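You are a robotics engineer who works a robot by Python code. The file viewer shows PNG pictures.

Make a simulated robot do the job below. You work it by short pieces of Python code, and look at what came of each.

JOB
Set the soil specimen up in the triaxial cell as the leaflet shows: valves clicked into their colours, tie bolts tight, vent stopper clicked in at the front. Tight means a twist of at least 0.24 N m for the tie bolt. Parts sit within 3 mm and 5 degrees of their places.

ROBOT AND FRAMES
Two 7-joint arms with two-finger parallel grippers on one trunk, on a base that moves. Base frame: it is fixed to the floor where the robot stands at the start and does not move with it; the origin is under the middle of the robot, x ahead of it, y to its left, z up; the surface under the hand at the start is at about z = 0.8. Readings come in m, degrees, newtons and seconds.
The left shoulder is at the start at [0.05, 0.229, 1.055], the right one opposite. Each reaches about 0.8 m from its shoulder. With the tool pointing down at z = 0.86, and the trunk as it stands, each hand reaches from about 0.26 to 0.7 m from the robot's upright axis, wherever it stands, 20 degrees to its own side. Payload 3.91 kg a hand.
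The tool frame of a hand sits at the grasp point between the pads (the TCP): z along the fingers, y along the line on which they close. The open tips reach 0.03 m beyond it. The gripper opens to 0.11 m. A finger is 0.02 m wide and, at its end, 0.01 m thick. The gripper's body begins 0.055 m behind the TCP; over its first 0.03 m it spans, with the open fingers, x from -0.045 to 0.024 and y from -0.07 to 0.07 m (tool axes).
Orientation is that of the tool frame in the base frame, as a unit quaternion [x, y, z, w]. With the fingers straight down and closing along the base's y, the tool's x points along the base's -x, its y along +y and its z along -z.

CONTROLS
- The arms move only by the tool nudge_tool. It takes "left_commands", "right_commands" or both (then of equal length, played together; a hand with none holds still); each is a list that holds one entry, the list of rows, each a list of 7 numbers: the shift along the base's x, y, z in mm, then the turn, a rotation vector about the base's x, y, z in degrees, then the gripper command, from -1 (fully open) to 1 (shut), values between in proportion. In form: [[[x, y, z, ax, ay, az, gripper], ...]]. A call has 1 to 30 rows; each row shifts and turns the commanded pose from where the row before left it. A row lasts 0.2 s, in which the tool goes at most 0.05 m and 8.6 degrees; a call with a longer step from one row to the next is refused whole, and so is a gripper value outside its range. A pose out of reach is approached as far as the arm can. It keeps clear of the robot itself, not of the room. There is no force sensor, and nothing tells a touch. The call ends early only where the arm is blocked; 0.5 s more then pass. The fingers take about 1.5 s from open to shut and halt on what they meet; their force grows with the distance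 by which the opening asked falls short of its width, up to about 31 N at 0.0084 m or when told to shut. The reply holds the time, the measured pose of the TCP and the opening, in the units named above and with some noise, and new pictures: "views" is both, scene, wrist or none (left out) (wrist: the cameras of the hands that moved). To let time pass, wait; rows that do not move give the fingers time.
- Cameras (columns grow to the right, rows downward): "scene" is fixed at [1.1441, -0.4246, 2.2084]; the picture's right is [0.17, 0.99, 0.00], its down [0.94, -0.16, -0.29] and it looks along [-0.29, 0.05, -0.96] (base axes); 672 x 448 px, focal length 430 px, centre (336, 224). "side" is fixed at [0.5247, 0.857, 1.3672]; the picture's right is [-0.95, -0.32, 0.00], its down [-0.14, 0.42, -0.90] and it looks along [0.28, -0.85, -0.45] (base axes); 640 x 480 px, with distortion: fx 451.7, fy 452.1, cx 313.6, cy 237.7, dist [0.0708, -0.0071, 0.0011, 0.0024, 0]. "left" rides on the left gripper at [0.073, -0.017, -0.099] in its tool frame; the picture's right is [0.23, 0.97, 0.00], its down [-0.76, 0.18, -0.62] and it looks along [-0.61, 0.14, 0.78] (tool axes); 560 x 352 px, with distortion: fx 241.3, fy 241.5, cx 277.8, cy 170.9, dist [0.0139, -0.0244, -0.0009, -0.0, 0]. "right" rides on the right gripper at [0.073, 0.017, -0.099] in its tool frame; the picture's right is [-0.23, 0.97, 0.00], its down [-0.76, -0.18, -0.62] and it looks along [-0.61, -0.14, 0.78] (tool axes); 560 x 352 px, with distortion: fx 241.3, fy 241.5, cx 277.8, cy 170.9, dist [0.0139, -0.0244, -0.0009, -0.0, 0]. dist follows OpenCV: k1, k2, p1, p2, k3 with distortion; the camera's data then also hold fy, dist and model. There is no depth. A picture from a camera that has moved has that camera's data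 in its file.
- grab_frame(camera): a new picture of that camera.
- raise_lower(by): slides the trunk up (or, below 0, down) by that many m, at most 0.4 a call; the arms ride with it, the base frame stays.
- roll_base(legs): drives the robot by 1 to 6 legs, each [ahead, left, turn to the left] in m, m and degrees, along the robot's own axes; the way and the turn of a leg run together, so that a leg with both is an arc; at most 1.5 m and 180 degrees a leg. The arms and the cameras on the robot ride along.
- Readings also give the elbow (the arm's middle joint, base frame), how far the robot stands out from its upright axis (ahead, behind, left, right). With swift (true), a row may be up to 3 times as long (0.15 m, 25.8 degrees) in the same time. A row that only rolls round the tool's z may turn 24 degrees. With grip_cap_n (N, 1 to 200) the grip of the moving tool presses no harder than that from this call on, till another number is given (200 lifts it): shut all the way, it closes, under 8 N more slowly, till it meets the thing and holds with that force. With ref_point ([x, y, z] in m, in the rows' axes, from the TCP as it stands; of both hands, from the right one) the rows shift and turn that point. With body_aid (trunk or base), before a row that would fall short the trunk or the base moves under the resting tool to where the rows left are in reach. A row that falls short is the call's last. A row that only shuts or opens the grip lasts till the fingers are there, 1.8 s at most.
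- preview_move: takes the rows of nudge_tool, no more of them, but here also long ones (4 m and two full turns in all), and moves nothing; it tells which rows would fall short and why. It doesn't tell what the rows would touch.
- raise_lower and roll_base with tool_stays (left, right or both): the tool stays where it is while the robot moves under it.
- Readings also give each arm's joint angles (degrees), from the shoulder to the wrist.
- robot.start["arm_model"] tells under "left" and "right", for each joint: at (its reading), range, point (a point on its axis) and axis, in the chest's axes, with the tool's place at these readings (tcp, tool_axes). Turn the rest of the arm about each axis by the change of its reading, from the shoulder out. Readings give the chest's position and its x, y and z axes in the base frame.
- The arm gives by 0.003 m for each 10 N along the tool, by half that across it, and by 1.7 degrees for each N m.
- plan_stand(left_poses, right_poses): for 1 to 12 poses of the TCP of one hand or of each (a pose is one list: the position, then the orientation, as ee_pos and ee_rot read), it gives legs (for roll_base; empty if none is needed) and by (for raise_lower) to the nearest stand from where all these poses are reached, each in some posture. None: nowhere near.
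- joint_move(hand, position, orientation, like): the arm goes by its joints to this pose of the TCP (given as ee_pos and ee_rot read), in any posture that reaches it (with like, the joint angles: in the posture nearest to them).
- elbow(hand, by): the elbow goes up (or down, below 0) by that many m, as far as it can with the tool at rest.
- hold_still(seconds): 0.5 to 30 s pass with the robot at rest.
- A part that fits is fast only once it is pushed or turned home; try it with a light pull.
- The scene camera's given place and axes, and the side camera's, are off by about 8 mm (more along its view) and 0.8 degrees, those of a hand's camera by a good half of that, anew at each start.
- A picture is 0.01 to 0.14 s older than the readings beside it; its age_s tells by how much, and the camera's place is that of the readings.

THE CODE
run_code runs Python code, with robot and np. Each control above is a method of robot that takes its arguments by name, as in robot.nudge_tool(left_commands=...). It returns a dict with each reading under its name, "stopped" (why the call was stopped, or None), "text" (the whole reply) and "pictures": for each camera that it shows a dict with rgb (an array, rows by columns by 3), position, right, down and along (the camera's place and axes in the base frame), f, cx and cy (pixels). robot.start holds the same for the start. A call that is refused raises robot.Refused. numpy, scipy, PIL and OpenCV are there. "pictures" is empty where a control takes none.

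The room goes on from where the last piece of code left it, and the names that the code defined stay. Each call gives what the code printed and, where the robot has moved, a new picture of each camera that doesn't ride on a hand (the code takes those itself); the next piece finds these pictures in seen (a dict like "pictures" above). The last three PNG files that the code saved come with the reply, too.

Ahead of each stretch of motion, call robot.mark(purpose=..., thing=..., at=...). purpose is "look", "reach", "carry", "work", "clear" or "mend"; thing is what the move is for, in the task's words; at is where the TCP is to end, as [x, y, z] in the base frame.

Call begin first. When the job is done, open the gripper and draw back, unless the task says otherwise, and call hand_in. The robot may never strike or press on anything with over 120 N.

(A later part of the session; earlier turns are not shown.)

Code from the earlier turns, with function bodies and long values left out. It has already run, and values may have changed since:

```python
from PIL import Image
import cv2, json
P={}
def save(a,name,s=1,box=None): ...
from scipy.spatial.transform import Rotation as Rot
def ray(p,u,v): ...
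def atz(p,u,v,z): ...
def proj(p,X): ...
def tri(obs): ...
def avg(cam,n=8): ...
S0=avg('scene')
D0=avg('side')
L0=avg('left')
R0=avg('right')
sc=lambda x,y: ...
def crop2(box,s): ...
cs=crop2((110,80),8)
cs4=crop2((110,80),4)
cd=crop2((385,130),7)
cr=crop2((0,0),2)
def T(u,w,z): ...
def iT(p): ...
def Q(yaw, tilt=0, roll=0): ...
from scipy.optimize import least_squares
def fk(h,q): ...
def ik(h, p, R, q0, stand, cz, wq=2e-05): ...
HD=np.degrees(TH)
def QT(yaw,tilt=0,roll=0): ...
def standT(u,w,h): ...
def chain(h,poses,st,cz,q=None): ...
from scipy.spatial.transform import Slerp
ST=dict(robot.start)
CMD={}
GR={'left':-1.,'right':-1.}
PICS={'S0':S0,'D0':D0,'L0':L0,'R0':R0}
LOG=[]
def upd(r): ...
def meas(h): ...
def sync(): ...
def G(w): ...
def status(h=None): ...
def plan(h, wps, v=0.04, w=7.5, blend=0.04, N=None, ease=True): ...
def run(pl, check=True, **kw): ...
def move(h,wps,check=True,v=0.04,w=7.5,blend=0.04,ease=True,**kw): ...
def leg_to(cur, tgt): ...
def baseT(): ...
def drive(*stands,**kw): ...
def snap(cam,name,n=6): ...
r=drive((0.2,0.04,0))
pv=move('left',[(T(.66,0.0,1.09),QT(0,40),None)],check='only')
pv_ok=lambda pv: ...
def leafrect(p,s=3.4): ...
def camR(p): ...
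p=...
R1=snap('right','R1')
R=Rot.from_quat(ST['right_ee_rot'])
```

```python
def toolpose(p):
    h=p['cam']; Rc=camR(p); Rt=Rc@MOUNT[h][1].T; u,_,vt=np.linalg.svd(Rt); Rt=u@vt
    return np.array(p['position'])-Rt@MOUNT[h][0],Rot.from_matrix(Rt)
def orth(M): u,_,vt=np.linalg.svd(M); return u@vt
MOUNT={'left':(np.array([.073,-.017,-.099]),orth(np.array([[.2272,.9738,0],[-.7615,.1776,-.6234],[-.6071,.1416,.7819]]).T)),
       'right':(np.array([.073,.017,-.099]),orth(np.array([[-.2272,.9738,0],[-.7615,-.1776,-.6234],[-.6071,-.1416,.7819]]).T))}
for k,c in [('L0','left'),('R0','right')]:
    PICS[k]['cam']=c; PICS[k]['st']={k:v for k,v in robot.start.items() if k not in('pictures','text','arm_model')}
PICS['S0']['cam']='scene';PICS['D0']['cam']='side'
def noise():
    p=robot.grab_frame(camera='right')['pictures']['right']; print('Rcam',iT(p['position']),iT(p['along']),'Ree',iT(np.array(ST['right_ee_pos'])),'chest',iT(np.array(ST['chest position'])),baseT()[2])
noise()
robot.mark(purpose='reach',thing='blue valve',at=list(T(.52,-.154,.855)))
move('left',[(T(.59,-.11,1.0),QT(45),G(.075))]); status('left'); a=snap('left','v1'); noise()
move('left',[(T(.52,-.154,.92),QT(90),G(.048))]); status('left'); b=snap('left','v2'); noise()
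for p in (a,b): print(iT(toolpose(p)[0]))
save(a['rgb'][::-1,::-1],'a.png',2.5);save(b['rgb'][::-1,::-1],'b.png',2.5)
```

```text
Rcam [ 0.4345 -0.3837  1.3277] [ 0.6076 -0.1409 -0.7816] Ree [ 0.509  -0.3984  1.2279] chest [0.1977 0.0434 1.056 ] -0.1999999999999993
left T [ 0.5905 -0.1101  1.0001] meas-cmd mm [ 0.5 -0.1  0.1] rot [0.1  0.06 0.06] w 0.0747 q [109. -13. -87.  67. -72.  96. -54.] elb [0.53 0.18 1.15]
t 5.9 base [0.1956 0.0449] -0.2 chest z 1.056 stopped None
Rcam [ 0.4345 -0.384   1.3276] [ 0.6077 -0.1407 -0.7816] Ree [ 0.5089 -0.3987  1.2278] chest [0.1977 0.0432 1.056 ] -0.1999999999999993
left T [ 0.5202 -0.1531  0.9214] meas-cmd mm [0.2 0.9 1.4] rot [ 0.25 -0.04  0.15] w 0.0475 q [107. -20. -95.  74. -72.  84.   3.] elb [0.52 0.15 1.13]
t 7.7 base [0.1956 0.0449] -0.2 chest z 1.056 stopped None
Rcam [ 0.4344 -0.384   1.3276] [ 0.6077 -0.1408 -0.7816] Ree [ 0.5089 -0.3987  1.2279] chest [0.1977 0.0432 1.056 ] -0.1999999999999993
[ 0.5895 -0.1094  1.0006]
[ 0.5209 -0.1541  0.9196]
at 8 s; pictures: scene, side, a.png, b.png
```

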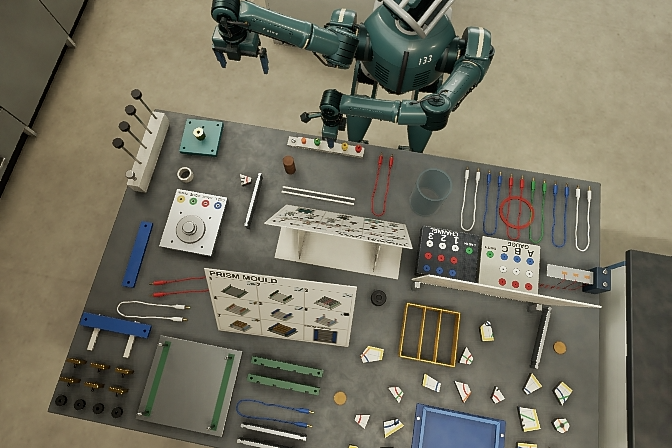

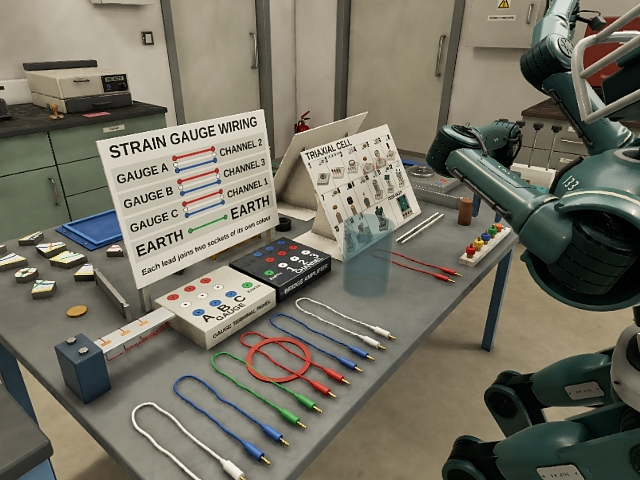

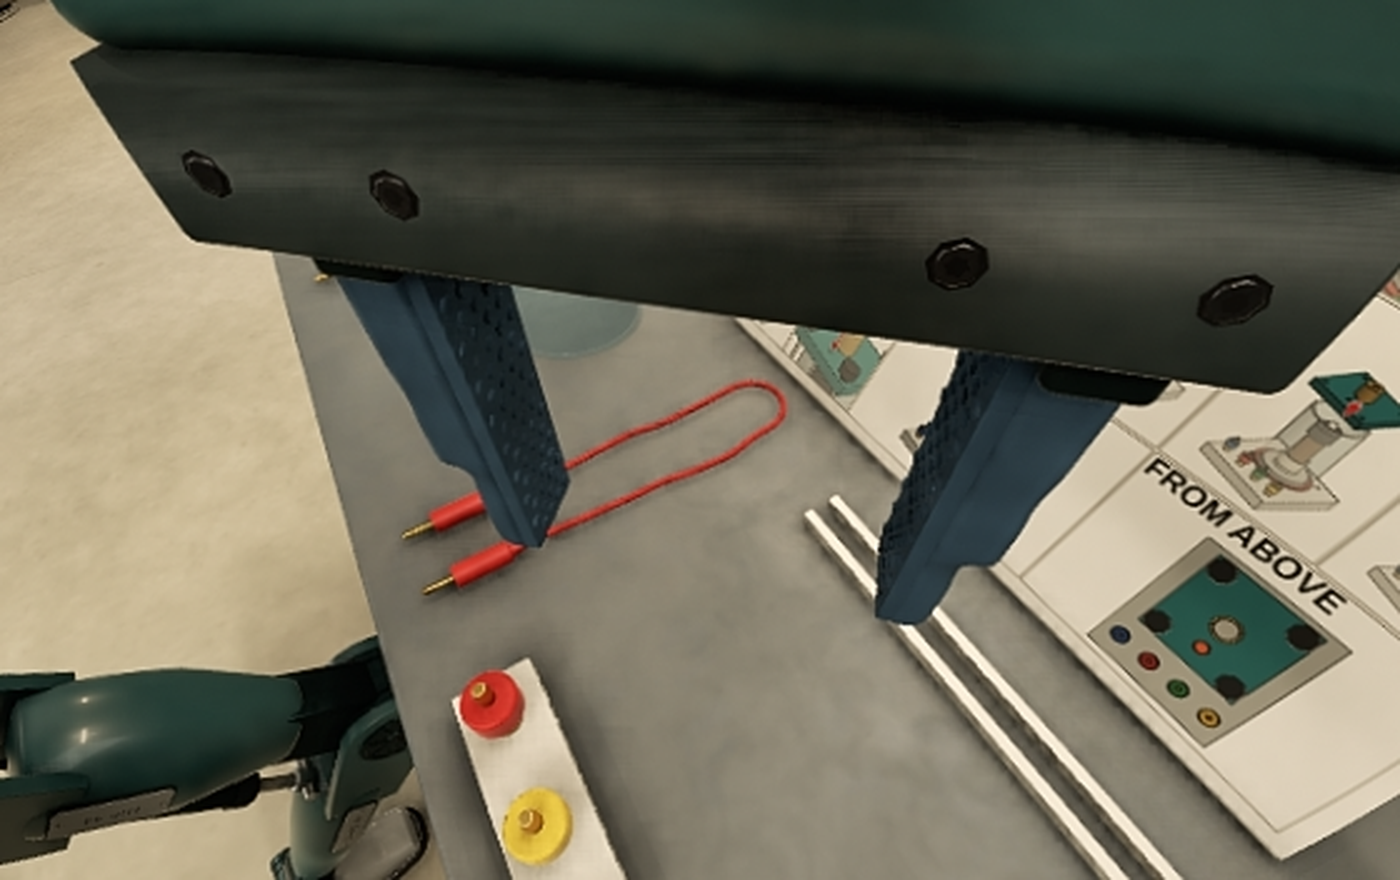

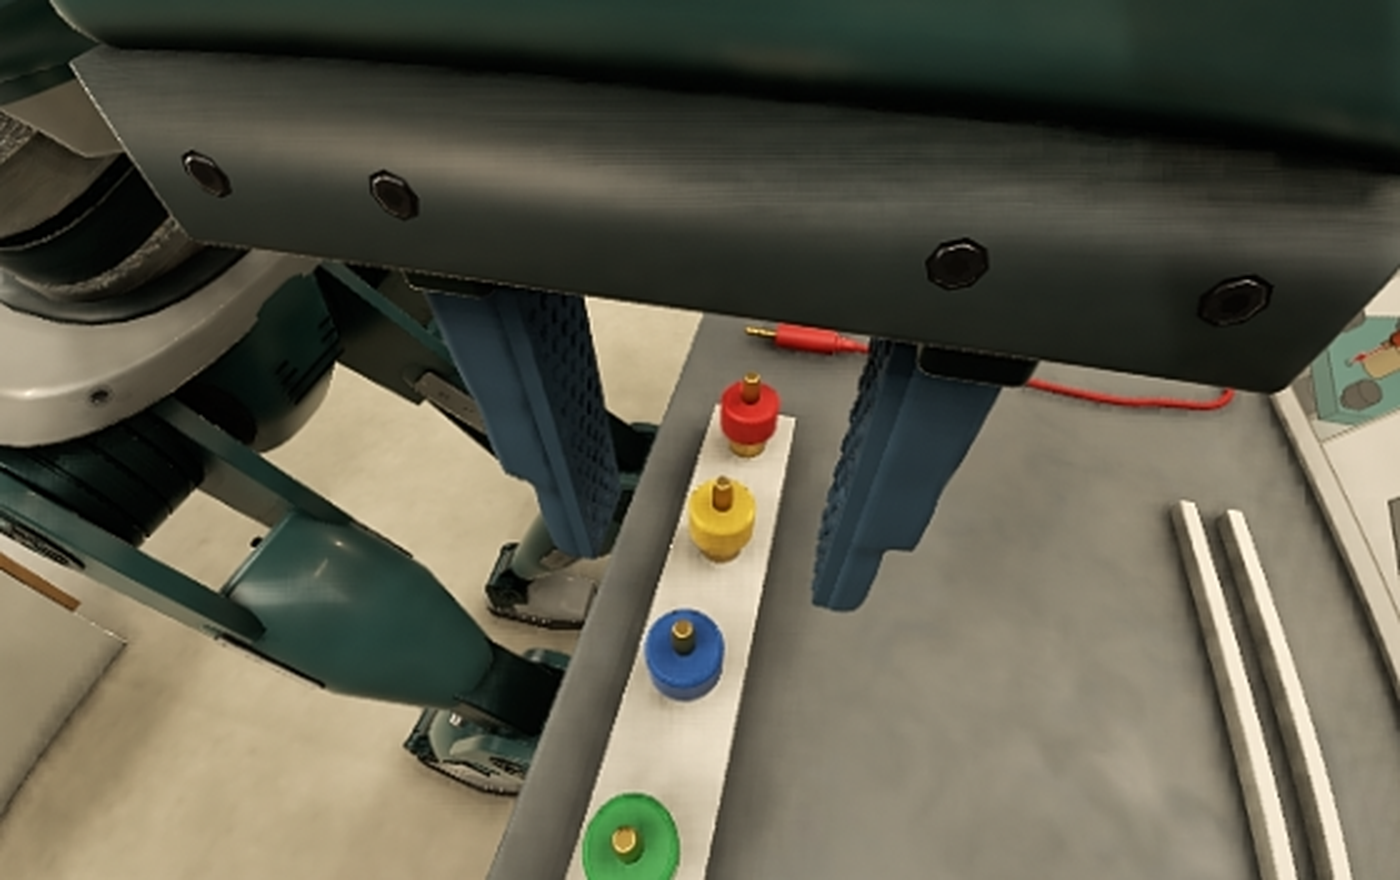

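```python
from PIL import ImageDraw
def tile(p,u,v,r=20,s=10,marks=None,gam=1.0,label=''):
    # crop about (u,v), raw orientation, with ticks each 5 px (numbers = pixel coords)
    u=int(round(u));v=int(round(v)); a=np.pad(p['rgb'],((200,200),(200,200),(0,0)))[v-r+200:v+r+201,u-r+200:u+r+201]
    a=(255*(a/255.)**gam).astype(np.uint8)
    im=Image.fromarray(a).resize(((2*r+1)*s,)*2,Image.BICUBIC); d=ImageDraw.Draw(im); n=im.width
    st=5 if r<=25 else 10 if r<=60 else 20
    for k in range(u-r,u+r+1):
        if k%st==0:
            x=(k-u+r+.5)*s; d.line([x,0,x,7],fill=(255,255,0)); d.text((x-8,8),str(k),fill=(255,255,0))
            for j in range(v-r,v+r+1):
                if j%st==0: y=(j-v+r+.5)*s; d.ellipse([x-.7,y-.7,x+.7,y+.7],fill=(0,255,255))
    for j in range(v-r,v+r+1):
        if j%st==0: y=(j-v+r+.5)*s; d.line([0,y,7,y],fill=(255,255,0)); d.text((8,y-5),str(j),fill=(255,255,0))
    if marks is not None:
        for m in np.atleast_2d(marks):
            x=(m[0]-u+r+.5)*s;y=(m[1]-v+r+.5)*s; d.ellipse([x-1.3,y-1.3,x+1.3,y+1.3],fill=(255,0,255))
    d.text((30,n-14),label,fill=(255,255,255))
    return im
def sheet(tiles,name,cols=3):
    w=max(t.width for t in tiles)+4;h=max(t.height for t in tiles)+4;rows=-(-len(tiles)//cols)
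    im=Image.new('RGB',(w*min(cols,len(tiles)),h*rows))
    for i,t in enumerate(tiles): im.paste(t,(i%cols*w,i//cols*h))
    im.save(name)
def fl(x,y,s=2.5): return (559-((x+.5)/s-.5),351-((y+.5)/s-.5))
sheet([tile(PICS[k],*fl(*xy),r=22,s=10,gam=.6,label=k) for k,xy in [('L0',(470,500)),('v1',(540,515)),('v2',(590,530)),('L0',(985,600)),('v1',(900,590)),('v2',(840,575))]],'a.png')
```

```text
at 8 s; pictures: a.png
```

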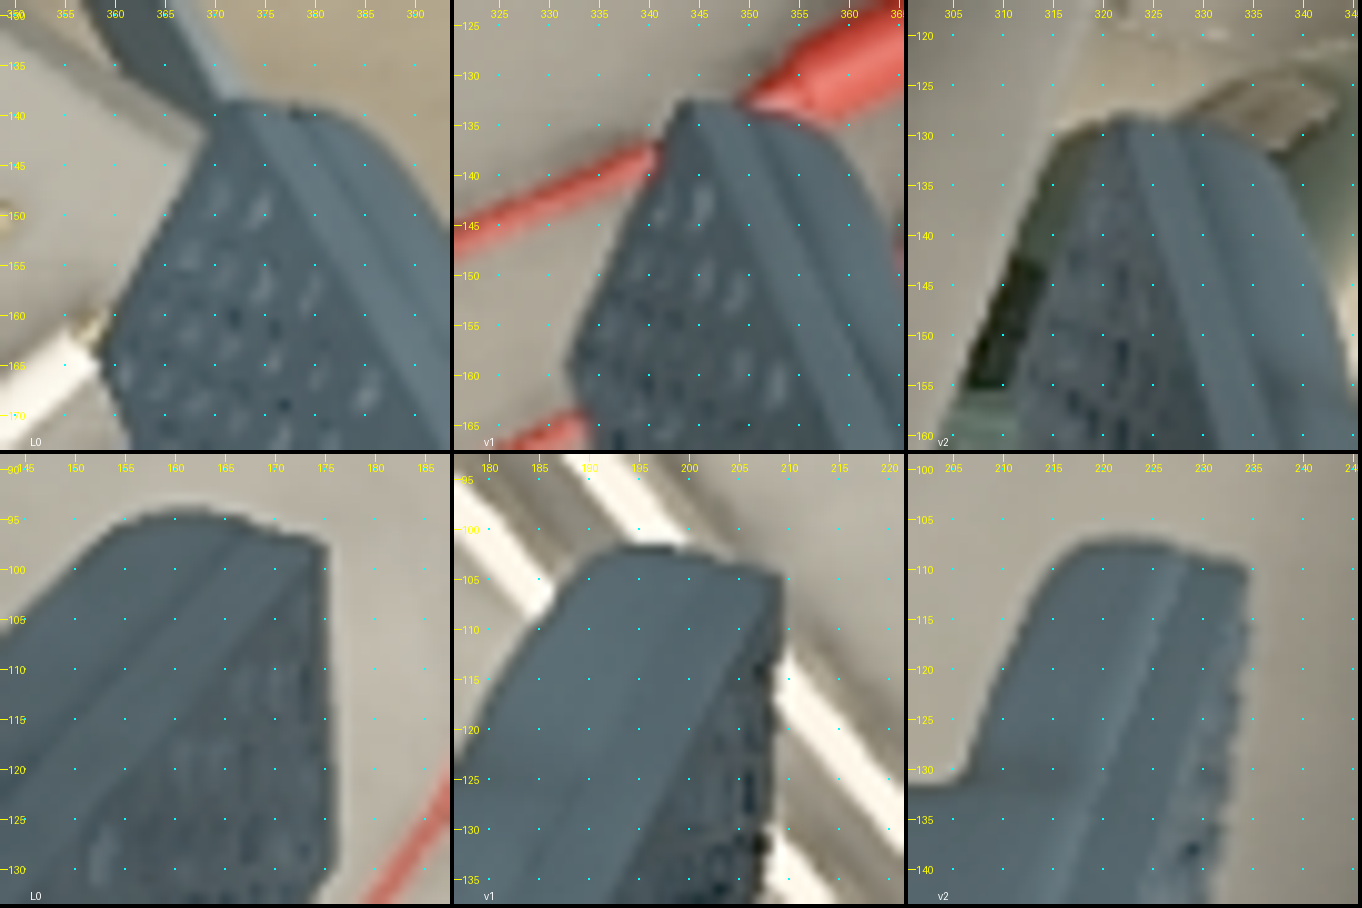

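```python
OBS={}
def ob(k,conv,**pts):
    for n,xy in pts.items(): OBS.setdefault(k,{})[n]=conv(*xy) if conv else tuple(xy)
ob('L0',fl,red=(1020,755),yel=(1110,810),blu=(1203,865),plugA=(809,686),plugB=(860,718),rackF=(972,727),fb=(1245,557),fr=(1266,565),fg=(1286,574),fy=(1307,582))
ob('v1',fl,red=(481,690),yel=(529,820),plugA=(403,537),plugB=(424,592),rackF=(528,658),rackN=(453,700),rodA=(808,512),rodB=(834,498),fb=(1120,634),fr=(1149,660),fg=(1178,688),fy=(1210,717))
ob('v2',fl,red=(753,378),yel=(723,484),blu=(682,629),grn=(624,840),rackF=(795,418),rackN=(716,406),plugB=(747,331),rodA=(1186,502),rodB=(1231,512))
FING={'left':[(.1098,1,1,370.7,138.1),(.1098,-1,1,358.2,163.8),(.0747,1,1,343.2,132.3),(.0747,-1,1,331.6,158.7),(.0475,1,1,321.5,127.8),(.1098,1,-1,175.4,97.3),(.1098,-1,-1,176.3,129.5),(.0747,1,-1,209.4,104.4),(.0475,1,-1,234.6,109.6)],'right':[]}
CAL={c:np.zeros(6) for c in['left','right','scene','side']}; DP={}; LM={}
def pix(p,c):
    x=c[:,0]/c[:,2];y=c[:,1]/c[:,2];d=p.get('dist',np.zeros(5));r2=x*x+y*y;k=1+d[0]*r2+d[1]*r2*r2
    return np.c_[p['f']*(x*k+2*d[2]*x*y+d[3]*(r2+2*x*x))+p['cx'],p.get('fy',p['f'])*(y*k+d[2]*(r2+2*y*y)+2*d[3]*x*y)+p['cy']]
def mount(h,cal): return MOUNT[h][0]+cal[:3],Rot.from_rotvec(cal[3:]).as_matrix()@MOUNT[h][1]
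SRC='cam'
def rawtool(p):
    if SRC=='cam': return toolpose(p)
    h=p['cam']; return np.array(p['st'][h+'_ee_pos']),toolpose(p)[1]
def campose(p,cal,dp=None):
    if p['cam'] in MOUNT:
        if '_t'+SRC not in p: t,R=rawtool(p); p['_t'+SRC]=(t,R.as_matrix())
        t,R=p['_t'+SRC]
        if dp is not None: t=t+dp[:3]; R=Rot.from_rotvec(dp[3:]).as_matrix()@R
        m,M=mount(p['cam'],cal); return t+R@m,R@M
    return np.array(p['position'])+cal[:3],Rot.from_rotvec(cal[3:]).as_matrix()@orth(camR(p))
def C(k,dp=True):
    p=PICS[k]; t,R=campose(p,CAL[p['cam']],DP.get(k) if dp else None); q=dict(p); q.update(position=t,right=R[:,0],down=R[:,1],along=R[:,2]); return q
from scipy.sparse import lil_matrix
FP={'left':np.zeros(3),'right':np.zeros(3)}
def BA(keys=None,sp=.0006,sr=.1,verbose=True,extra=None):
    keys=keys or list(OBS); cnt={}
    for k in keys:
        for n in OBS[k]: cnt.setdefault(n,[]).append(k)
    names=[n for n,v in cnt.items() if len(v)>1]; ni={n:i for i,n in enumerate(names)}
    cams=list(CAL); hk=[k for k in keys if PICS[k]['cam'] in MOUNT]
    X0=np.array([tri([(C(k),*OBS[k][n]) for k in cnt[n]])[0] for n in names])
    x0=np.r_[np.concatenate([CAL[c] for c in cams]),FP['left'],FP['right'],np.zeros(6*len(hk)),X0.ravel()]
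    o1=30;o2=o1+6*len(hk)
    idx={k:[n for n in OBS[k] if n in ni] for k in keys}; uv={k:np.array([OBS[k][n] for n in idx[k]]) for k in keys}
    def f(x,det=False):
        cal={c:x[6*i:6*i+6] for i,c in enumerate(cams)}; X=x[o2:].reshape(-1,3); out=[];D={}
        for i,c in enumerate(cams):
            s=1 if c in MOUNT else 2
            out+= [cal[c][:3]/(.003*s),cal[c][3:]/np.radians(.35*s)]
        for j,h in enumerate(['left','right']):
            fp=x[24+3*j:27+3*j]; out.append(fp/np.array([.0007,.0003,.0005]))
            if FING[h]:
                F=np.array(FING[h]); Pt=np.c_[F[:,1]*(.01+fp[0]),F[:,2]*(F[:,0]/2+fp[1]),np.full(len(F),.03+fp[2])]
                m,M=mount(h,cal[h]); e=pix(P[h],(Pt-m)@M)-F[:,3:]; out.append(e.ravel()/.4); D['fing'+h]=e
        for k in keys:
            p=PICS[k]; dp=None
            if k in hk:
                j=hk.index(k); dp=x[o1+6*j:o1+6*j+6]; out+=[dp[:3]/(sp*p.get('ps',1)),dp[3:]/np.radians(sr*p.get('ps',1))]
            if not idx[k]: continue
            t,R=campose(p,cal[p['cam']],dp); e=pix(p,(X[[ni[n] for n in idx[k]]]-t)@R)-uv[k]; out.append(e.ravel()/.45); D[k]=e
        if extra: out.append(np.array(extra({n:X[i] for n,i in ni.items()})))
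        return D if det else np.concatenate(out)
    s=least_squares(f,x0,x_scale=1e-3,loss='soft_l1',f_scale=2,max_nfev=25); x=s.x
    for i,c in enumerate(cams): CAL[c]=x[6*i:6*i+6]
    FP['left']=x[24:27];FP['right']=x[27:30]
    for j,k in enumerate(hk): DP[k]=x[o1+6*j:o1+6*j+6]
    for n,i in ni.items(): LM[n]=x[o2+3*i:o2+3*i+3]
    cov=np.linalg.pinv(s.jac.T@s.jac); sd=np.sqrt(np.diag(cov))
    if verbose:
        print('cost',s.cost,'n',len(s.fun)-len(x))
        for i,c in enumerate(cams): print(c,(CAL[c][:3]*1000).round(2),np.degrees(CAL[c][3:]).round(2),'sd',(sd[6*i:6*i+3]*1000).round(2),np.degrees(sd[6*i+3:6*i+6]).round(2))
        print('FP',FP['left']*1000,FP['right']*1000)
        for k,e in f(x,True).items():
            bad=[(idx[k][i] if k in idx else i,e[i].round(1).tolist()) for i in range(len(e)) if np.linalg.norm(e[i])>1.1]
            print(k,'rms %.2f'%np.sqrt((e**2).mean()),((iT(DP[k][:3])*1000).round(1),np.degrees(DP[k][3:]).round(2)) if k in DP else '',bad)
for SRC in ['ee','cam']:
    print(SRC);BA()
for n in LM: print(n,iT(LM[n]))
```

```text
ee
cost 17.09671694401627 n 39
left [-3.38  1.98  5.82] [-0.27 -0.15  0.21] sd [0.67 0.54 0.9 ] [0.18 0.21 0.12]
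right [ 0. -0. -0.] [-0. -0. -0.] sd [3. 3. 3.] [0.35 0.35 0.35]
scene [-0. -0. -0.] [-0.  0. -0.] sd [6. 6. 6.] [0.7 0.7 0.7]
side [-0.  0. -0.] [-0.  0. -0.] sd [6. 6. 6.] [0.7 0.7 0.7]
FP [-0.3349  0.9322 -0.1162] [-0.  0. -0.]
fingleft rms 0.29  []
L0 rms 0.15 (array([0.4, 0.1, 0.1]), array([-0.02, -0.05,  0.04])) []
v1 rms 0.14 (array([-0.9,  0.7,  0. ]), array([0.04, 0.05, 0.01])) []
v2 rms 0.13 (array([ 0.4, -0.8, -0.1]), array([-0.02, -0.02, -0.04])) []
cam
cost 14.900775504328545 n 39
left [-3.91  2.81  5.71] [-0.01  0.06  0.38] sd [0.66 0.53 0.89] [0.18 0.2  0.12]
right [-0.  0.  0.] [ 0.  0. -0.] sd [3. 3. 3.] [0.35 0.35 0.35]
scene [-0.  0. -0.] [-0.  0. -0.] sd [6. 6. 6.] [0.7 0.7 0.7]
side [ 0. -0. -0.] [-0. -0.  0.] sd [6. 6. 6.] [0.7 0.7 0.7]
FP [-0.3703  0.851  -0.1158] [0. 0. 0.]
fingleft rms 0.28  []
L0 rms 0.14 (array([-0.3,  0.1, -0.1]), array([0.02, 0.04, 0.02])) []
v1 rms 0.16 (array([ 0.2, -0. , -0.5]), array([-0.02, -0.01, -0.  ])) []
v2 rms 0.13 (array([ 0.1, -0. ,  0.7]), array([ 0.03, -0.03, -0.04])) []
red [ 0.5171 -0.0615  0.8551]
yel [ 0.5162 -0.1118  0.8553]
blu [ 0.5152 -0.1614  0.8551]
plugA [0.5019 0.0606 0.8076]
plugB [0.5022 0.0224 0.8065]
rackF [ 0.5347 -0.0415  0.8154]
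fb [ 0.7676 -0.1799  0.8256]
fr [ 0.7675 -0.1942  0.8264]
fg [ 0.7676 -0.2086  0.826 ]
fy [ 0.7682 -0.2232  0.826 ]
rackN [ 0.4991 -0.0403  0.8132]
rodA [ 0.6969 -0.0447  0.8084]
rodB [ 0.716  -0.0439  0.8062]
at 8 s; pictures: none, as the robot has not moved
```

```python
import inspect
sheet([tile(PICS[k],*fl(*xy),r=22,s=10,gam=.6,label=k) for k,xy in [('R1',(440,595)),('R1',(950,500))]]+[tile(PICS['R0'],*cr(*xy),r=22,s=10,gam=.6,label='R0') for xy in [(770,220),(360,300)]]+[tile(PICS['v2'],*fl(*xy),r=22,s=10,gam=.8,label='v2') for xy in [(750,415),(722,520)]],'a.png')
sheet([tile(PICS['v2'],*fl(*xy),r=22,s=10,gam=.8,label='v2') for xy in [(684,652),(630,840)]]+[tile(PICS['v1'],*fl(*xy),r=22,s=10,gam=.8,label='v1') for xy in [(490,700),(535,822)]]+[tile(PICS['L0'],*fl(*xy),r=22,s=10,gam=.8,label='L0') for xy in [(1010,760),(1135,835)]],'b.png')
```

```text
at 8 s; pictures: a.png, b.png
```

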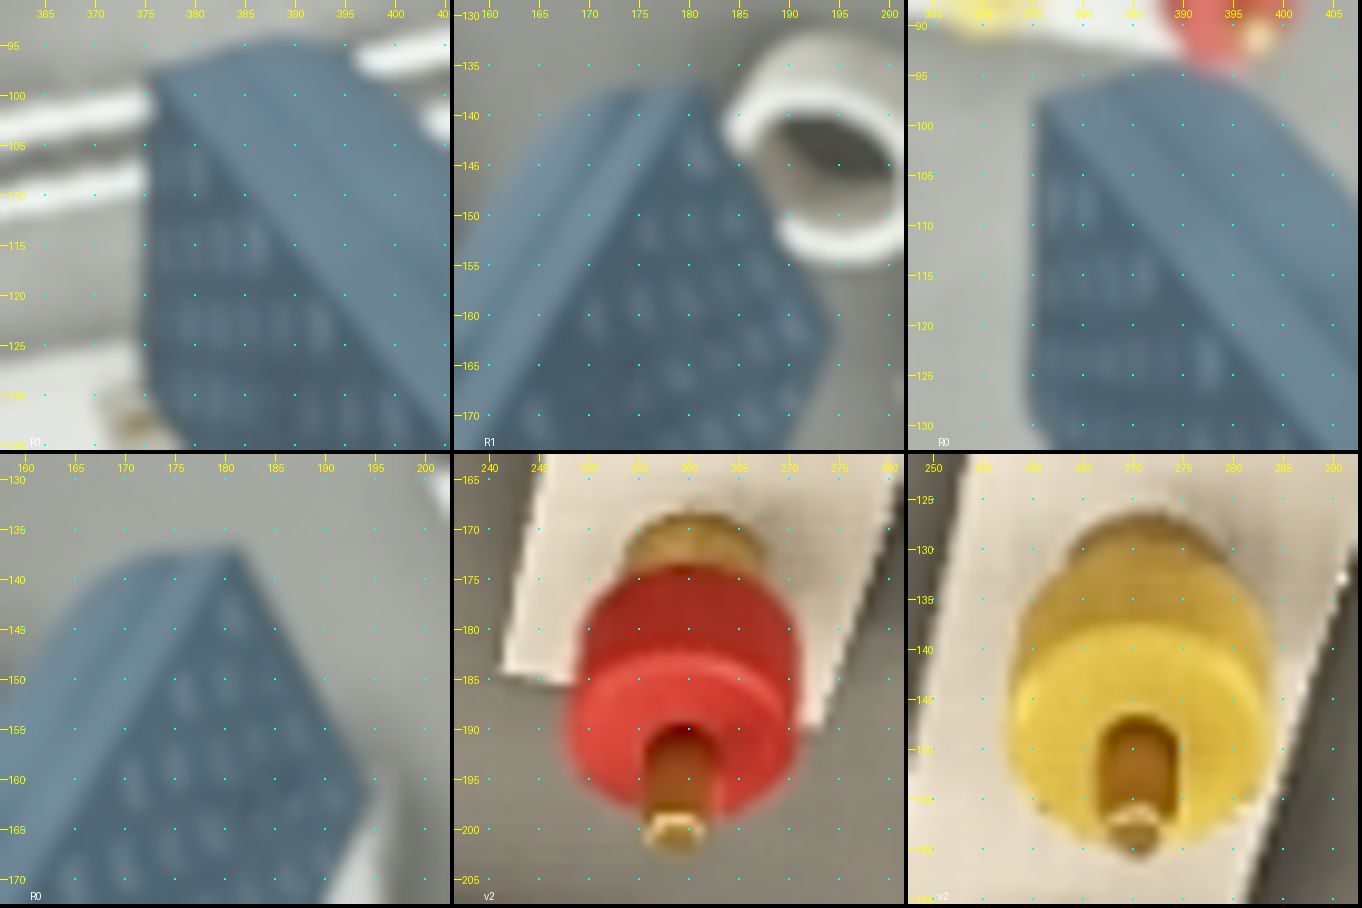

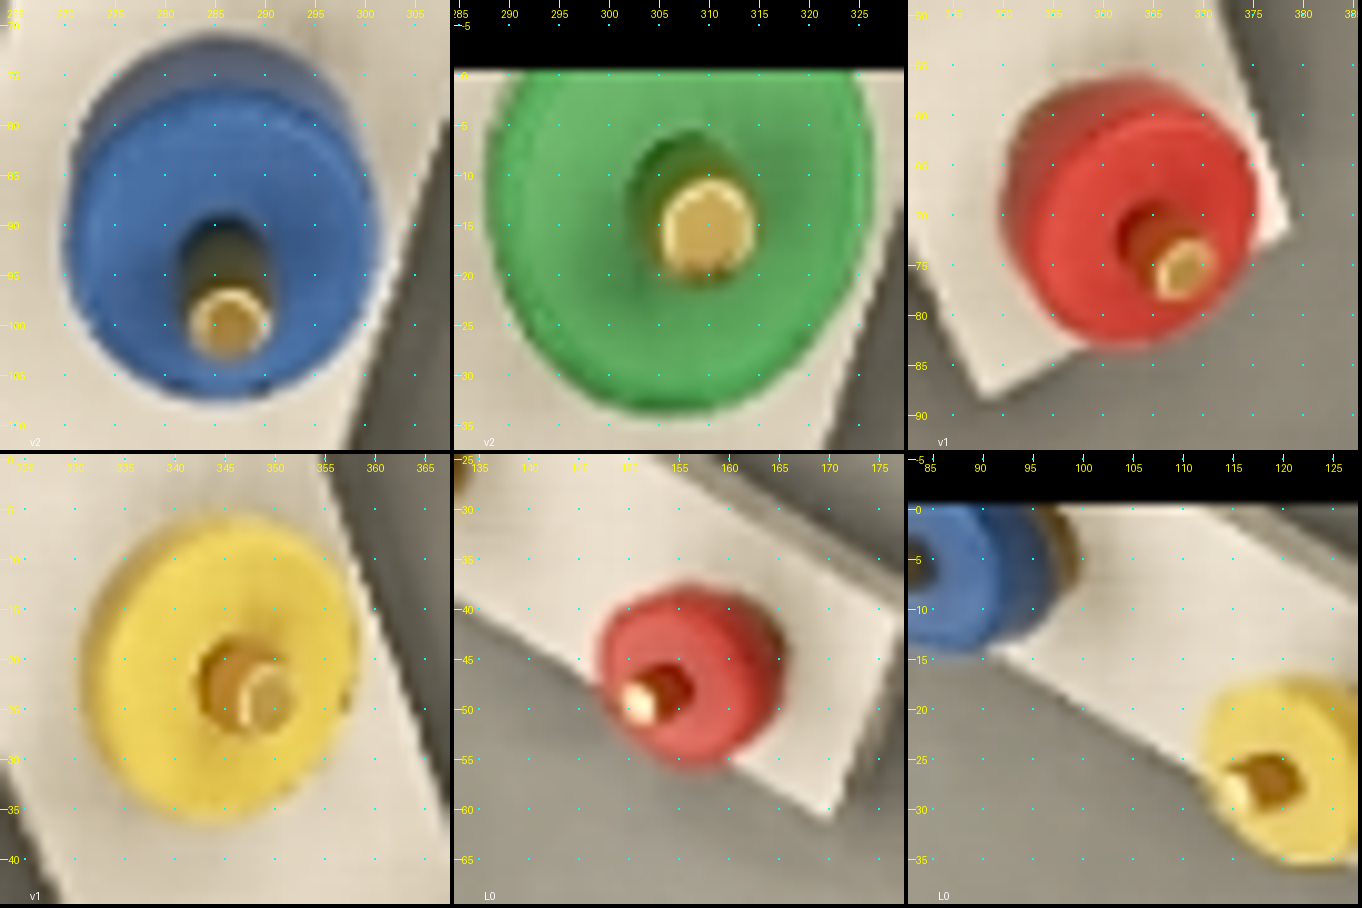

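```python
ob('v2',None,red=(258.7,200.4),yel=(270.0,158.3),blu=(286.3,99.9),grn=(309.9,15.5),rackF=(241.2,184.2),rackN=(273.2,189.7))
ob('v1',None,red=(368,75.4),yel=(349.1,18.8),rackF=(348.2,88.3),rackN=(378.7,72))
ob('L0',None,red=(151,49.3),yel=(115.2,28.3),rackF=(170,61.2),rackN=(177.7,41.2))
FING['right']=[(.1101,1,1,375.2,97.4),(.1101,-1,1,374.2,128.5),(.1101,1,-1,181.5,136.5),(.1101,-1,-1,195,162)]
ob('R0',cr,pNR=(141,77),pNL=(252,83),pFR=(183,185),pFL=(284,191),pV=(202,96),boss=(197,147),sY=(267,335),spec=(551,260),red=(795,182),yel=(745,173),blu=(697,167),grn=(649,158),stop=(595,144),ball=(556,131),plugA=(893,168),plugB=(860,161),fb=(617,382),collar=(238,265))
del OBS['R0']['fb']
ob('R1',fl,pNR=(1064,716),pNL=(946,756),pFR=(990,597),pFL=(883,627),pV=(996,718),boss=(985,655),sY=(862,440),sG=(823,446),sR=(782,453),sB=(741,460),hNL=(744,423),hNR=(835,409),hFL=(723,360),hFR=(807,348),ped=(778,364),spec=(530,662),grn=(419,864),stop=(505,848),ball=(569,839),rodA=(251,666),rodB=(254,646))
ob('S0',cs,pNR=(640,340),pNL=(863,360),pFR=(592,543),pFL=(819,566),pV=(745,376),boss=(708,416),sY=(568,952),sG=(665,970),sR=(764,988),sB=(863,1005),hNR=(567,1062),hNL=(800,1103),hFR=(496,1292),hFL=(736,1336),ped=(626,1175),collar=(594,749),ram=(158,750))
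ob('S0',cs4,spec=(713,322),plugA=(1128,298),plugB=(1087,291),ball=(735,242),stop=(774,240))
ob('D0',cd,pNR=(1101,408),pNL=(1055,470),pFR=(880,367),pFL=(822,425),pV=(1050,433),boss=(975,352),sY=(480,313),sG=(444,333),sR=(408,354),sB=(372,377),hNR=(389,302),hNL=(300,347),ped=(258,255),spec=(577,492),collar=(668,348),red=(606,800),yel=(660,750),blu=(712,704),grn=(762,662),plugB=(538,1020),ram=(680,125),rodA=(120,794),rodB=(80,777),stop=(795,662))
src=None
BA()
for n in LM: print(n,iT(LM[n]))
def circ(c,r,n=40,ax=None):
    t=np.linspace(0,2*np.pi,n,endpoint=False); X=np.c_[np.cos(t),np.sin(t),0*t]*r
    if ax is not None: X=ax.apply(X)
    return np.array(c)+X
def cyl(c,spec,n=28): return np.vstack([circ([c[0],c[1],z],r,n) for z,r in spec])
sp=[(.855,.003),(.845,.012),(.829,.012),(.815,.0085)]
sheet([tile(PICS['v2'],*proj(C('v2'),LM[n]-[0,0,.018])[0],r=22,s=10,marks=proj(C('v2'),cyl(LM[n],sp))) for n in ['red','yel','blu']]+[tile(PICS['D0'],*proj(C('D0'),LM['red']-[0,0,.018])[0],r=12,s=18,marks=proj(C('D0'),cyl(LM['red'],sp)))],'a.png',2)
```

```text
cost 66.81990111133528 n 156
left [-3.81  3.47  6.07] [0.22 0.01 0.47] sd [0.57 0.47 0.82] [0.16 0.18 0.11]
right [-3.87 -0.94  5.09] [ 0.02 -0.28 -0.56] sd [0.57 0.42 0.84] [0.12 0.15 0.11]
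scene [-2.53 -4.16  4.71] [-0.45  0.12 -0.66] sd [4.97 5.57 4.36] [0.2  0.2  0.16]
side [-4.28  0.76  4.65] [-0.35 -0.12 -0.3 ] sd [3.58 3.76 4.53] [0.18 0.23 0.13]
FP [-0.3701  0.8069  0.1534] [-0.5181  0.2839 -0.3367]
fingleft rms 0.30  []
fingright rms 0.21  []
L0 rms 0.27 (array([-0.5, -0. , -0.1]), array([ 0.01,  0.06, -0.01])) []
v1 rms 0.54 (array([ 0.4, -0. , -1.3]), array([-0.02,  0.01,  0.07])) [('yel', [-0.4, 2.4])]
v2 rms 0.31 (array([-0.1, -0.6,  0.6]), array([ 0.05, -0.06, -0.06])) []
R0 rms 0.35 (array([0.3, 0.1, 0.3]), array([-0.01, -0.08, -0.03])) [('yel', [1.0, 0.5])]
R1 rms 0.22 (array([-0. ,  0.7,  0. ]), array([ 0.08,  0.02, -0.03])) []
S0 rms 0.17  []
D0 rms 0.24  []
red [ 0.517  -0.0626  0.8557]
yel [ 0.5159 -0.1134  0.8564]
blu [ 0.5153 -0.1625  0.8562]
plugA [0.503  0.0592 0.8073]
plugB [0.5027 0.0209 0.8069]
rackF [ 0.5354 -0.043   0.8167]
fb [ 0.7641 -0.18    0.8303]
fr [ 0.7637 -0.194   0.8315]
fg [ 0.7635 -0.208   0.8314]
fy [ 0.7638 -0.2223  0.8319]
rackN [ 0.4999 -0.042   0.816 ]
rodA [ 0.6974 -0.0452  0.8084]
rodB [ 0.7149 -0.0458  0.8086]
grn [ 0.5142 -0.2117  0.8551]
pNR [ 0.5091 -0.6863  0.8271]
pNL [ 0.5028 -0.5833  0.8275]
pFR [ 0.6116 -0.6797  0.8283]
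pFL [ 0.6059 -0.5765  0.8278]
pV [ 0.5193 -0.6334  0.8276]
boss [ 0.5573 -0.6316  0.86  ]
sY [ 0.8033 -0.6366  0.831 ]
spec [ 0.6215 -0.2917  0.8772]
stop [ 0.5138 -0.2622  0.837 ]
ball [ 0.5125 -0.301   0.8147]
collar [ 0.7071 -0.652   0.8246]
sG [ 0.8043 -0.5928  0.8306]
sR [ 0.8048 -0.5483  0.8307]
sB [ 0.805  -0.5043  0.8306]
hNL [ 0.8523 -0.5198  0.8323]
hNR [ 0.8508 -0.6233  0.831 ]
hFL [ 0.9557 -0.521   0.8303]
hFR [ 0.9541 -0.6252  0.8302]
ped [ 0.9036 -0.5711  0.861 ]
ram [ 0.7676 -0.7951  0.9048]
at 8 s; pictures: a.png
```

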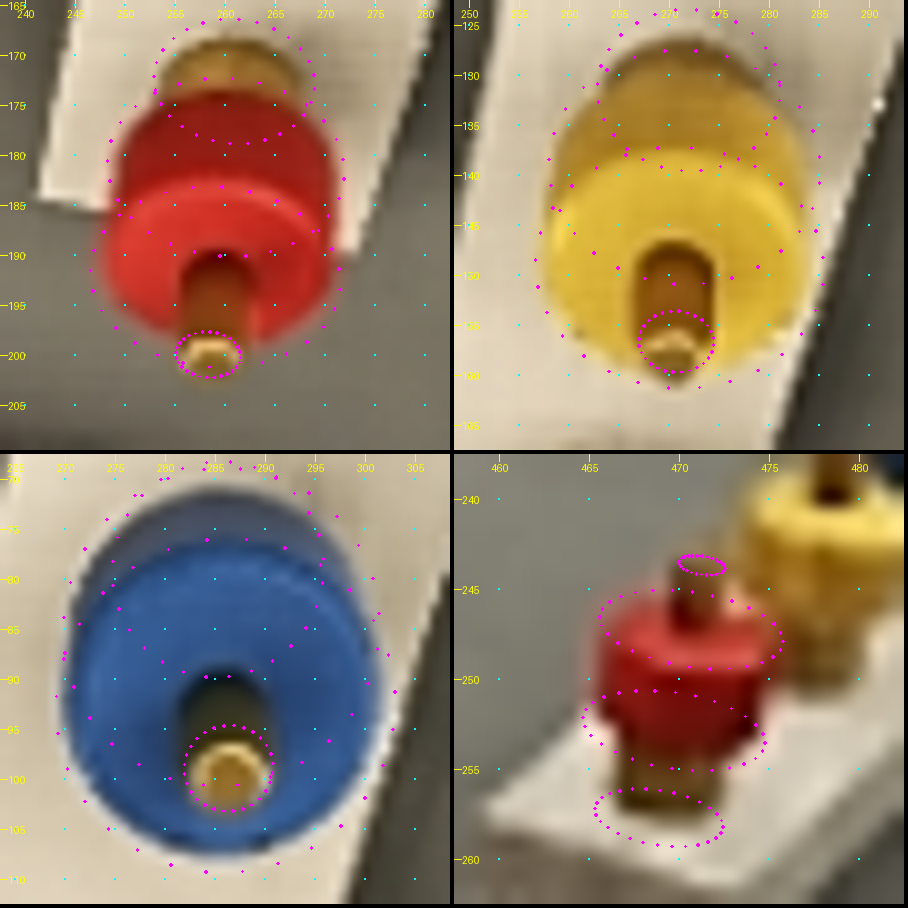

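```python
ob('v1',None,yel=(349.1,23.8))
BA(verbose=False); print(CAL['left'],[iT(LM[n]) for n in['red','yel','blu','grn']])
def est(k,dp=True):
    t,R=toolpose(PICS[k])
    if dp and k in DP: t=t+DP[k][:3]; R=Rot.from_rotvec(DP[k][3:])*R
    return t,R
def off(k): return est(k)[0]-PICS[k]['cmd'][0]
print(iT(off('v2')),iT(off('v1')))
tgt=LM['blu'].copy(); tgt[2]=.862
robot.mark(purpose='reach',thing='blue valve',at=list(tgt))
move('left',[(tgt-off('v2'),QT(90),G(.036))],v=.025); status('left')
p=snap('left','v3'); print(iT(est('v3')[0]))
sp=[(.856,.003),(.846,.011),(.831,.011),(.816,.0075)]
sheet([tile(p,*proj(C('v3'),LM['blu']-[0,0,.018])[0],r=60,s=7,marks=proj(C('v3'),cyl(LM['blu'],sp)))],'a.png',2)
```

```text
[-0.0039  0.0029  0.0059  0.0005  0.0014  0.0066] [array([ 0.5166, -0.062 ,  0.8551]), array([ 0.516 , -0.1118,  0.8554]), array([ 0.5152, -0.1618,  0.8551]), array([ 0.5141, -0.2113,  0.854 ])]
[ 0.0008 -0.0003  0.0003] [-0.0001  0.0001 -0.0004]
left T [ 0.5142 -0.1622  0.8618] meas-cmd mm [-0.2 -0.7  0.1] rot [0.   0.   0.15] w 0.0357 q [ 102.  -23. -101.   74.  -74.   78.    5.] elb [0.52 0.14 1.11]
t 9.1 base [0.1956 0.0449] -0.2 chest z 1.0538 stopped None
[ 0.5147 -0.1615  0.8616]
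at 9 s; pictures: scene, side, a.png
```

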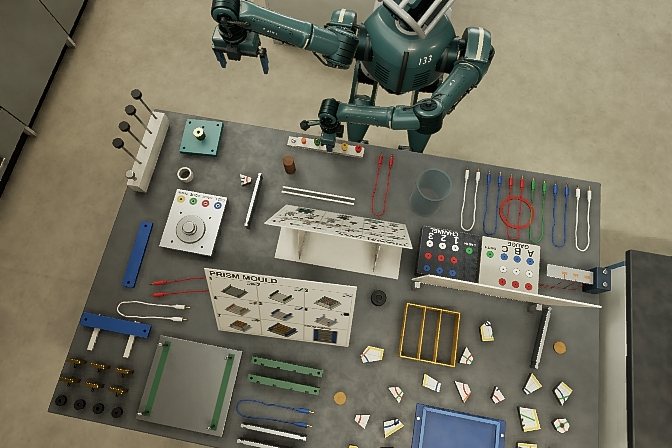

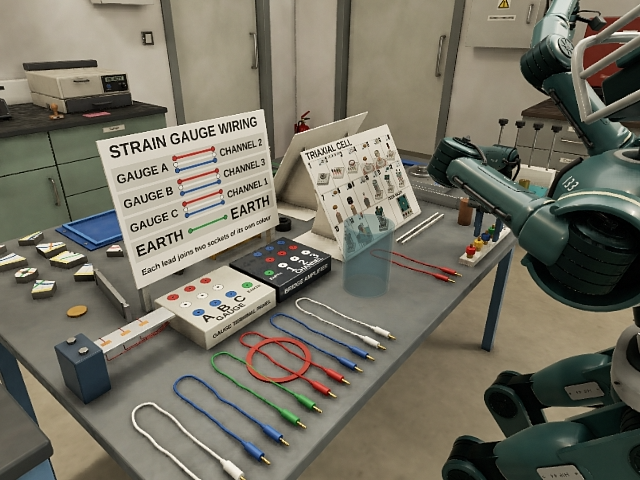

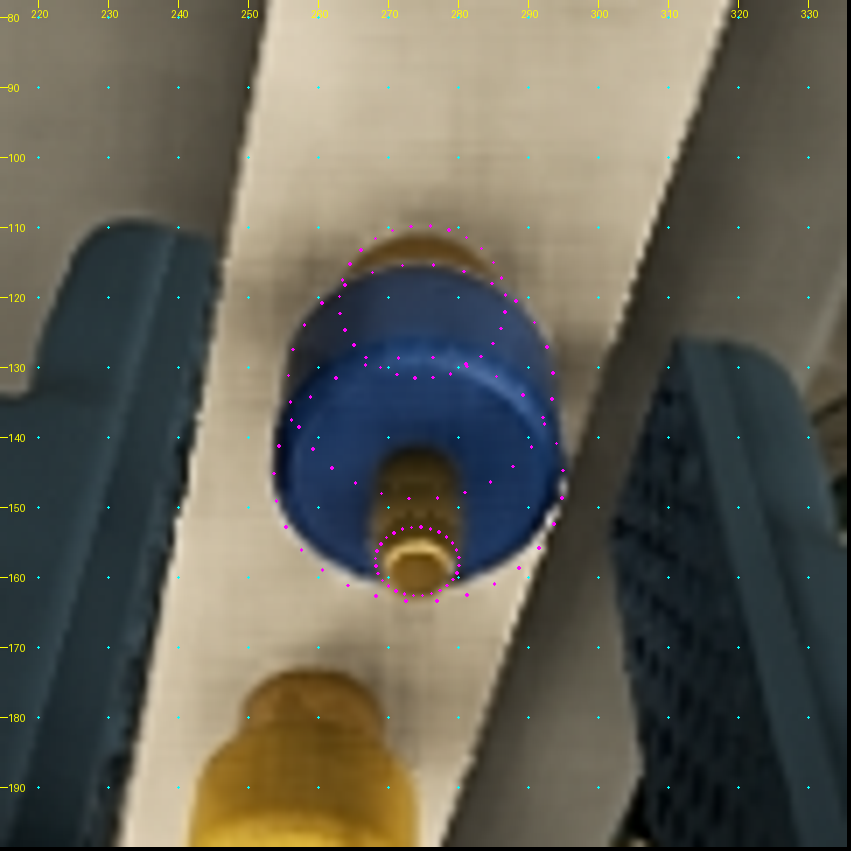

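```python
def grip(h,g,**kw):
    r=upd(robot.nudge_tool(**{h+'_commands':[[[0,0,0,0,0,0,g]]]},**kw)); GR[h]=g; print('width',ST[h+'_gripper_width'],ST['stopped']); return r
def rel(h,du=0,dw=0,dz=0): return CMD[h][0]+T(du,dw,dz)/1000
ob('v3',None,blu=(274.2,158.7))
grip('left',1.)
a=snap('left','v4')
robot.mark(purpose='carry',thing='blue valve',at=list(T(.805,-.504,.876)))
move('left',[(rel('left',dz=25),None,None,.015),(rel('left',dz=75),None,None,.035)]); status('left')
b=snap('left','v5'); d=snap('side','D1')
uv=proj(C('D1'),est('v5')[0]-[0,0,.035])[0]
sheet([tile(a,274,140,r=40,s=7),tile(b,274,140,r=40,s=7),tile(d,*uv,r=20,s=14)],'a.png',3)
```

```text
width 0.0214 None
left T [ 0.5156 -0.162   0.9368] meas-cmd mm [ 1.2 -0.5  0.1] rot [-0.09  0.07  0.15] w 0.0214 q [109. -22. -94.  72. -70.  85.   3.] elb [0.51 0.14 1.15]
t 11.3 base [0.1956 0.0449] -0.2 chest z 1.0538 stopped None
at 11 s; pictures: scene, side, a.png
```

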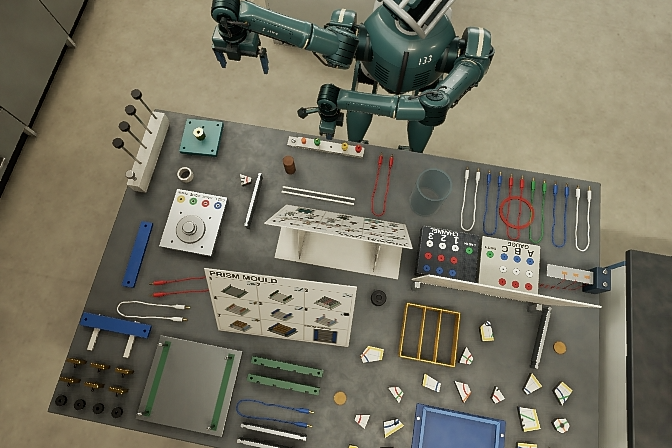

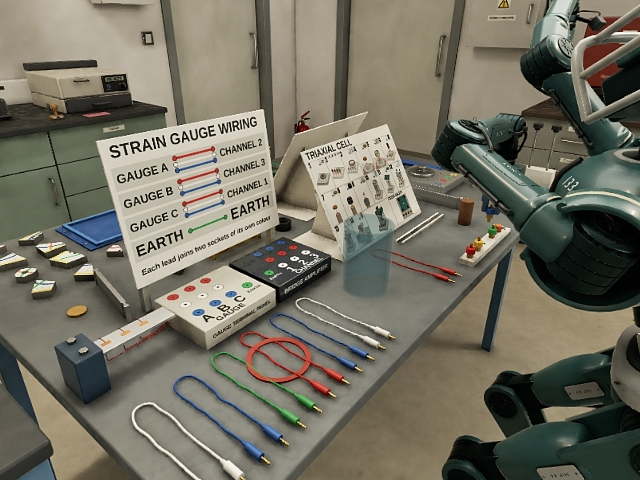

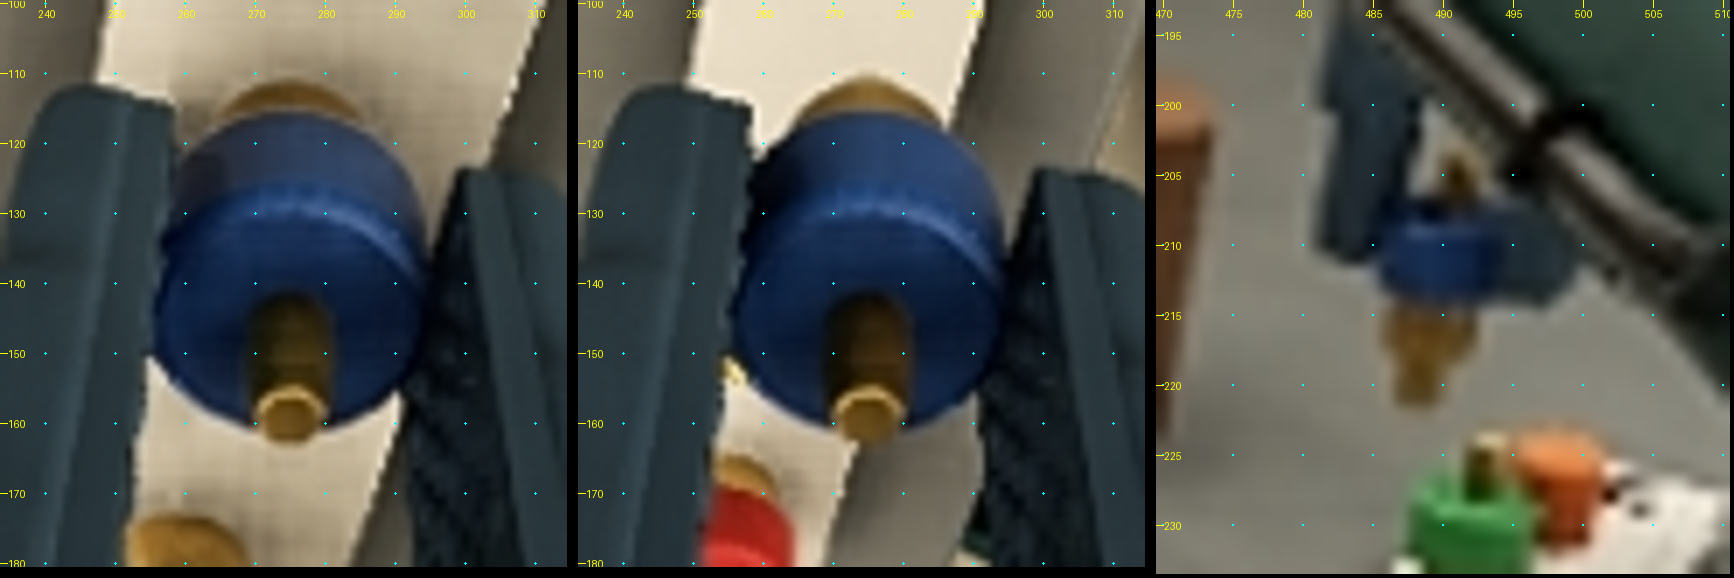

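```python
def tray(h,u,v):
    m,M=mount(h,CAL[h]); q=dict(P[h]); q.update(position=m,right=M[:,0],down=M[:,1],along=M[:,2]); return ray(q,u,v)
def intool(h,u,v,z):
    o,r=tray(h,u,v); return o+r*(z-o[2])/r[2]
def tproj(h,X):
    m,M=mount(h,CAL[h]); return pix(P[h],(np.atleast_2d(X)-m)@M)
print('held barb',intool('left',275.0,158.7,.0065)*1000)
move('left',[(T(.66,-.125,.95),None,None)])
upd(robot.raise_lower(by=.095)); sync()
drive((.23,-.33,0)); status()
r=drive((.25,-.6,-10),tool_stays='left'); status()
a=snap('left','c1'); save(a['rgb'][::-1,::-1],'a.png',2.5)
```

```text
held barb [-0.7601  0.2255  6.5   ]
left T [ 0.6955 -0.5039  1.0463] meas-cmd mm [0. 0. 0.] rot [0. 0. 0.] w 0.0214 q [105. -22. -97.  45. -71.  92. -24.] elb [ 0.55 -0.24  1.22]
right T [ 0.5458 -0.7802  1.3231] meas-cmd mm [0. 0. 0.] rot [0. 0. 0.] w 0.1101 q [136. -12.  78.  79.  46. 115.  98.] elb [ 0.49 -0.52  1.37]
t 18.2 base [ 0.2318 -0.3379] 0.0 chest z 1.1499 stopped None
left T [ 0.6952 -0.5036  1.0467] meas-cmd mm [0. 0. 0.] rot [0. 0. 0.] w 0.0214 q [111.  44. -99. 109. -74.  90. -16.] elb [ 0.59 -0.22  1.23]
right T [ 0.4814 -1.088   1.3239] meas-cmd mm [0. 0. 0.] rot [0. 0. 0.] w 0.1101 q [136. -12.  78.  79.  46. 115.  98.] elb [ 0.48 -0.82  1.37]
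t 24.2 base [ 0.2545 -0.5984] -9.9 chest z 1.1495 stopped None
at 24 s; pictures: scene, side, a.png
```

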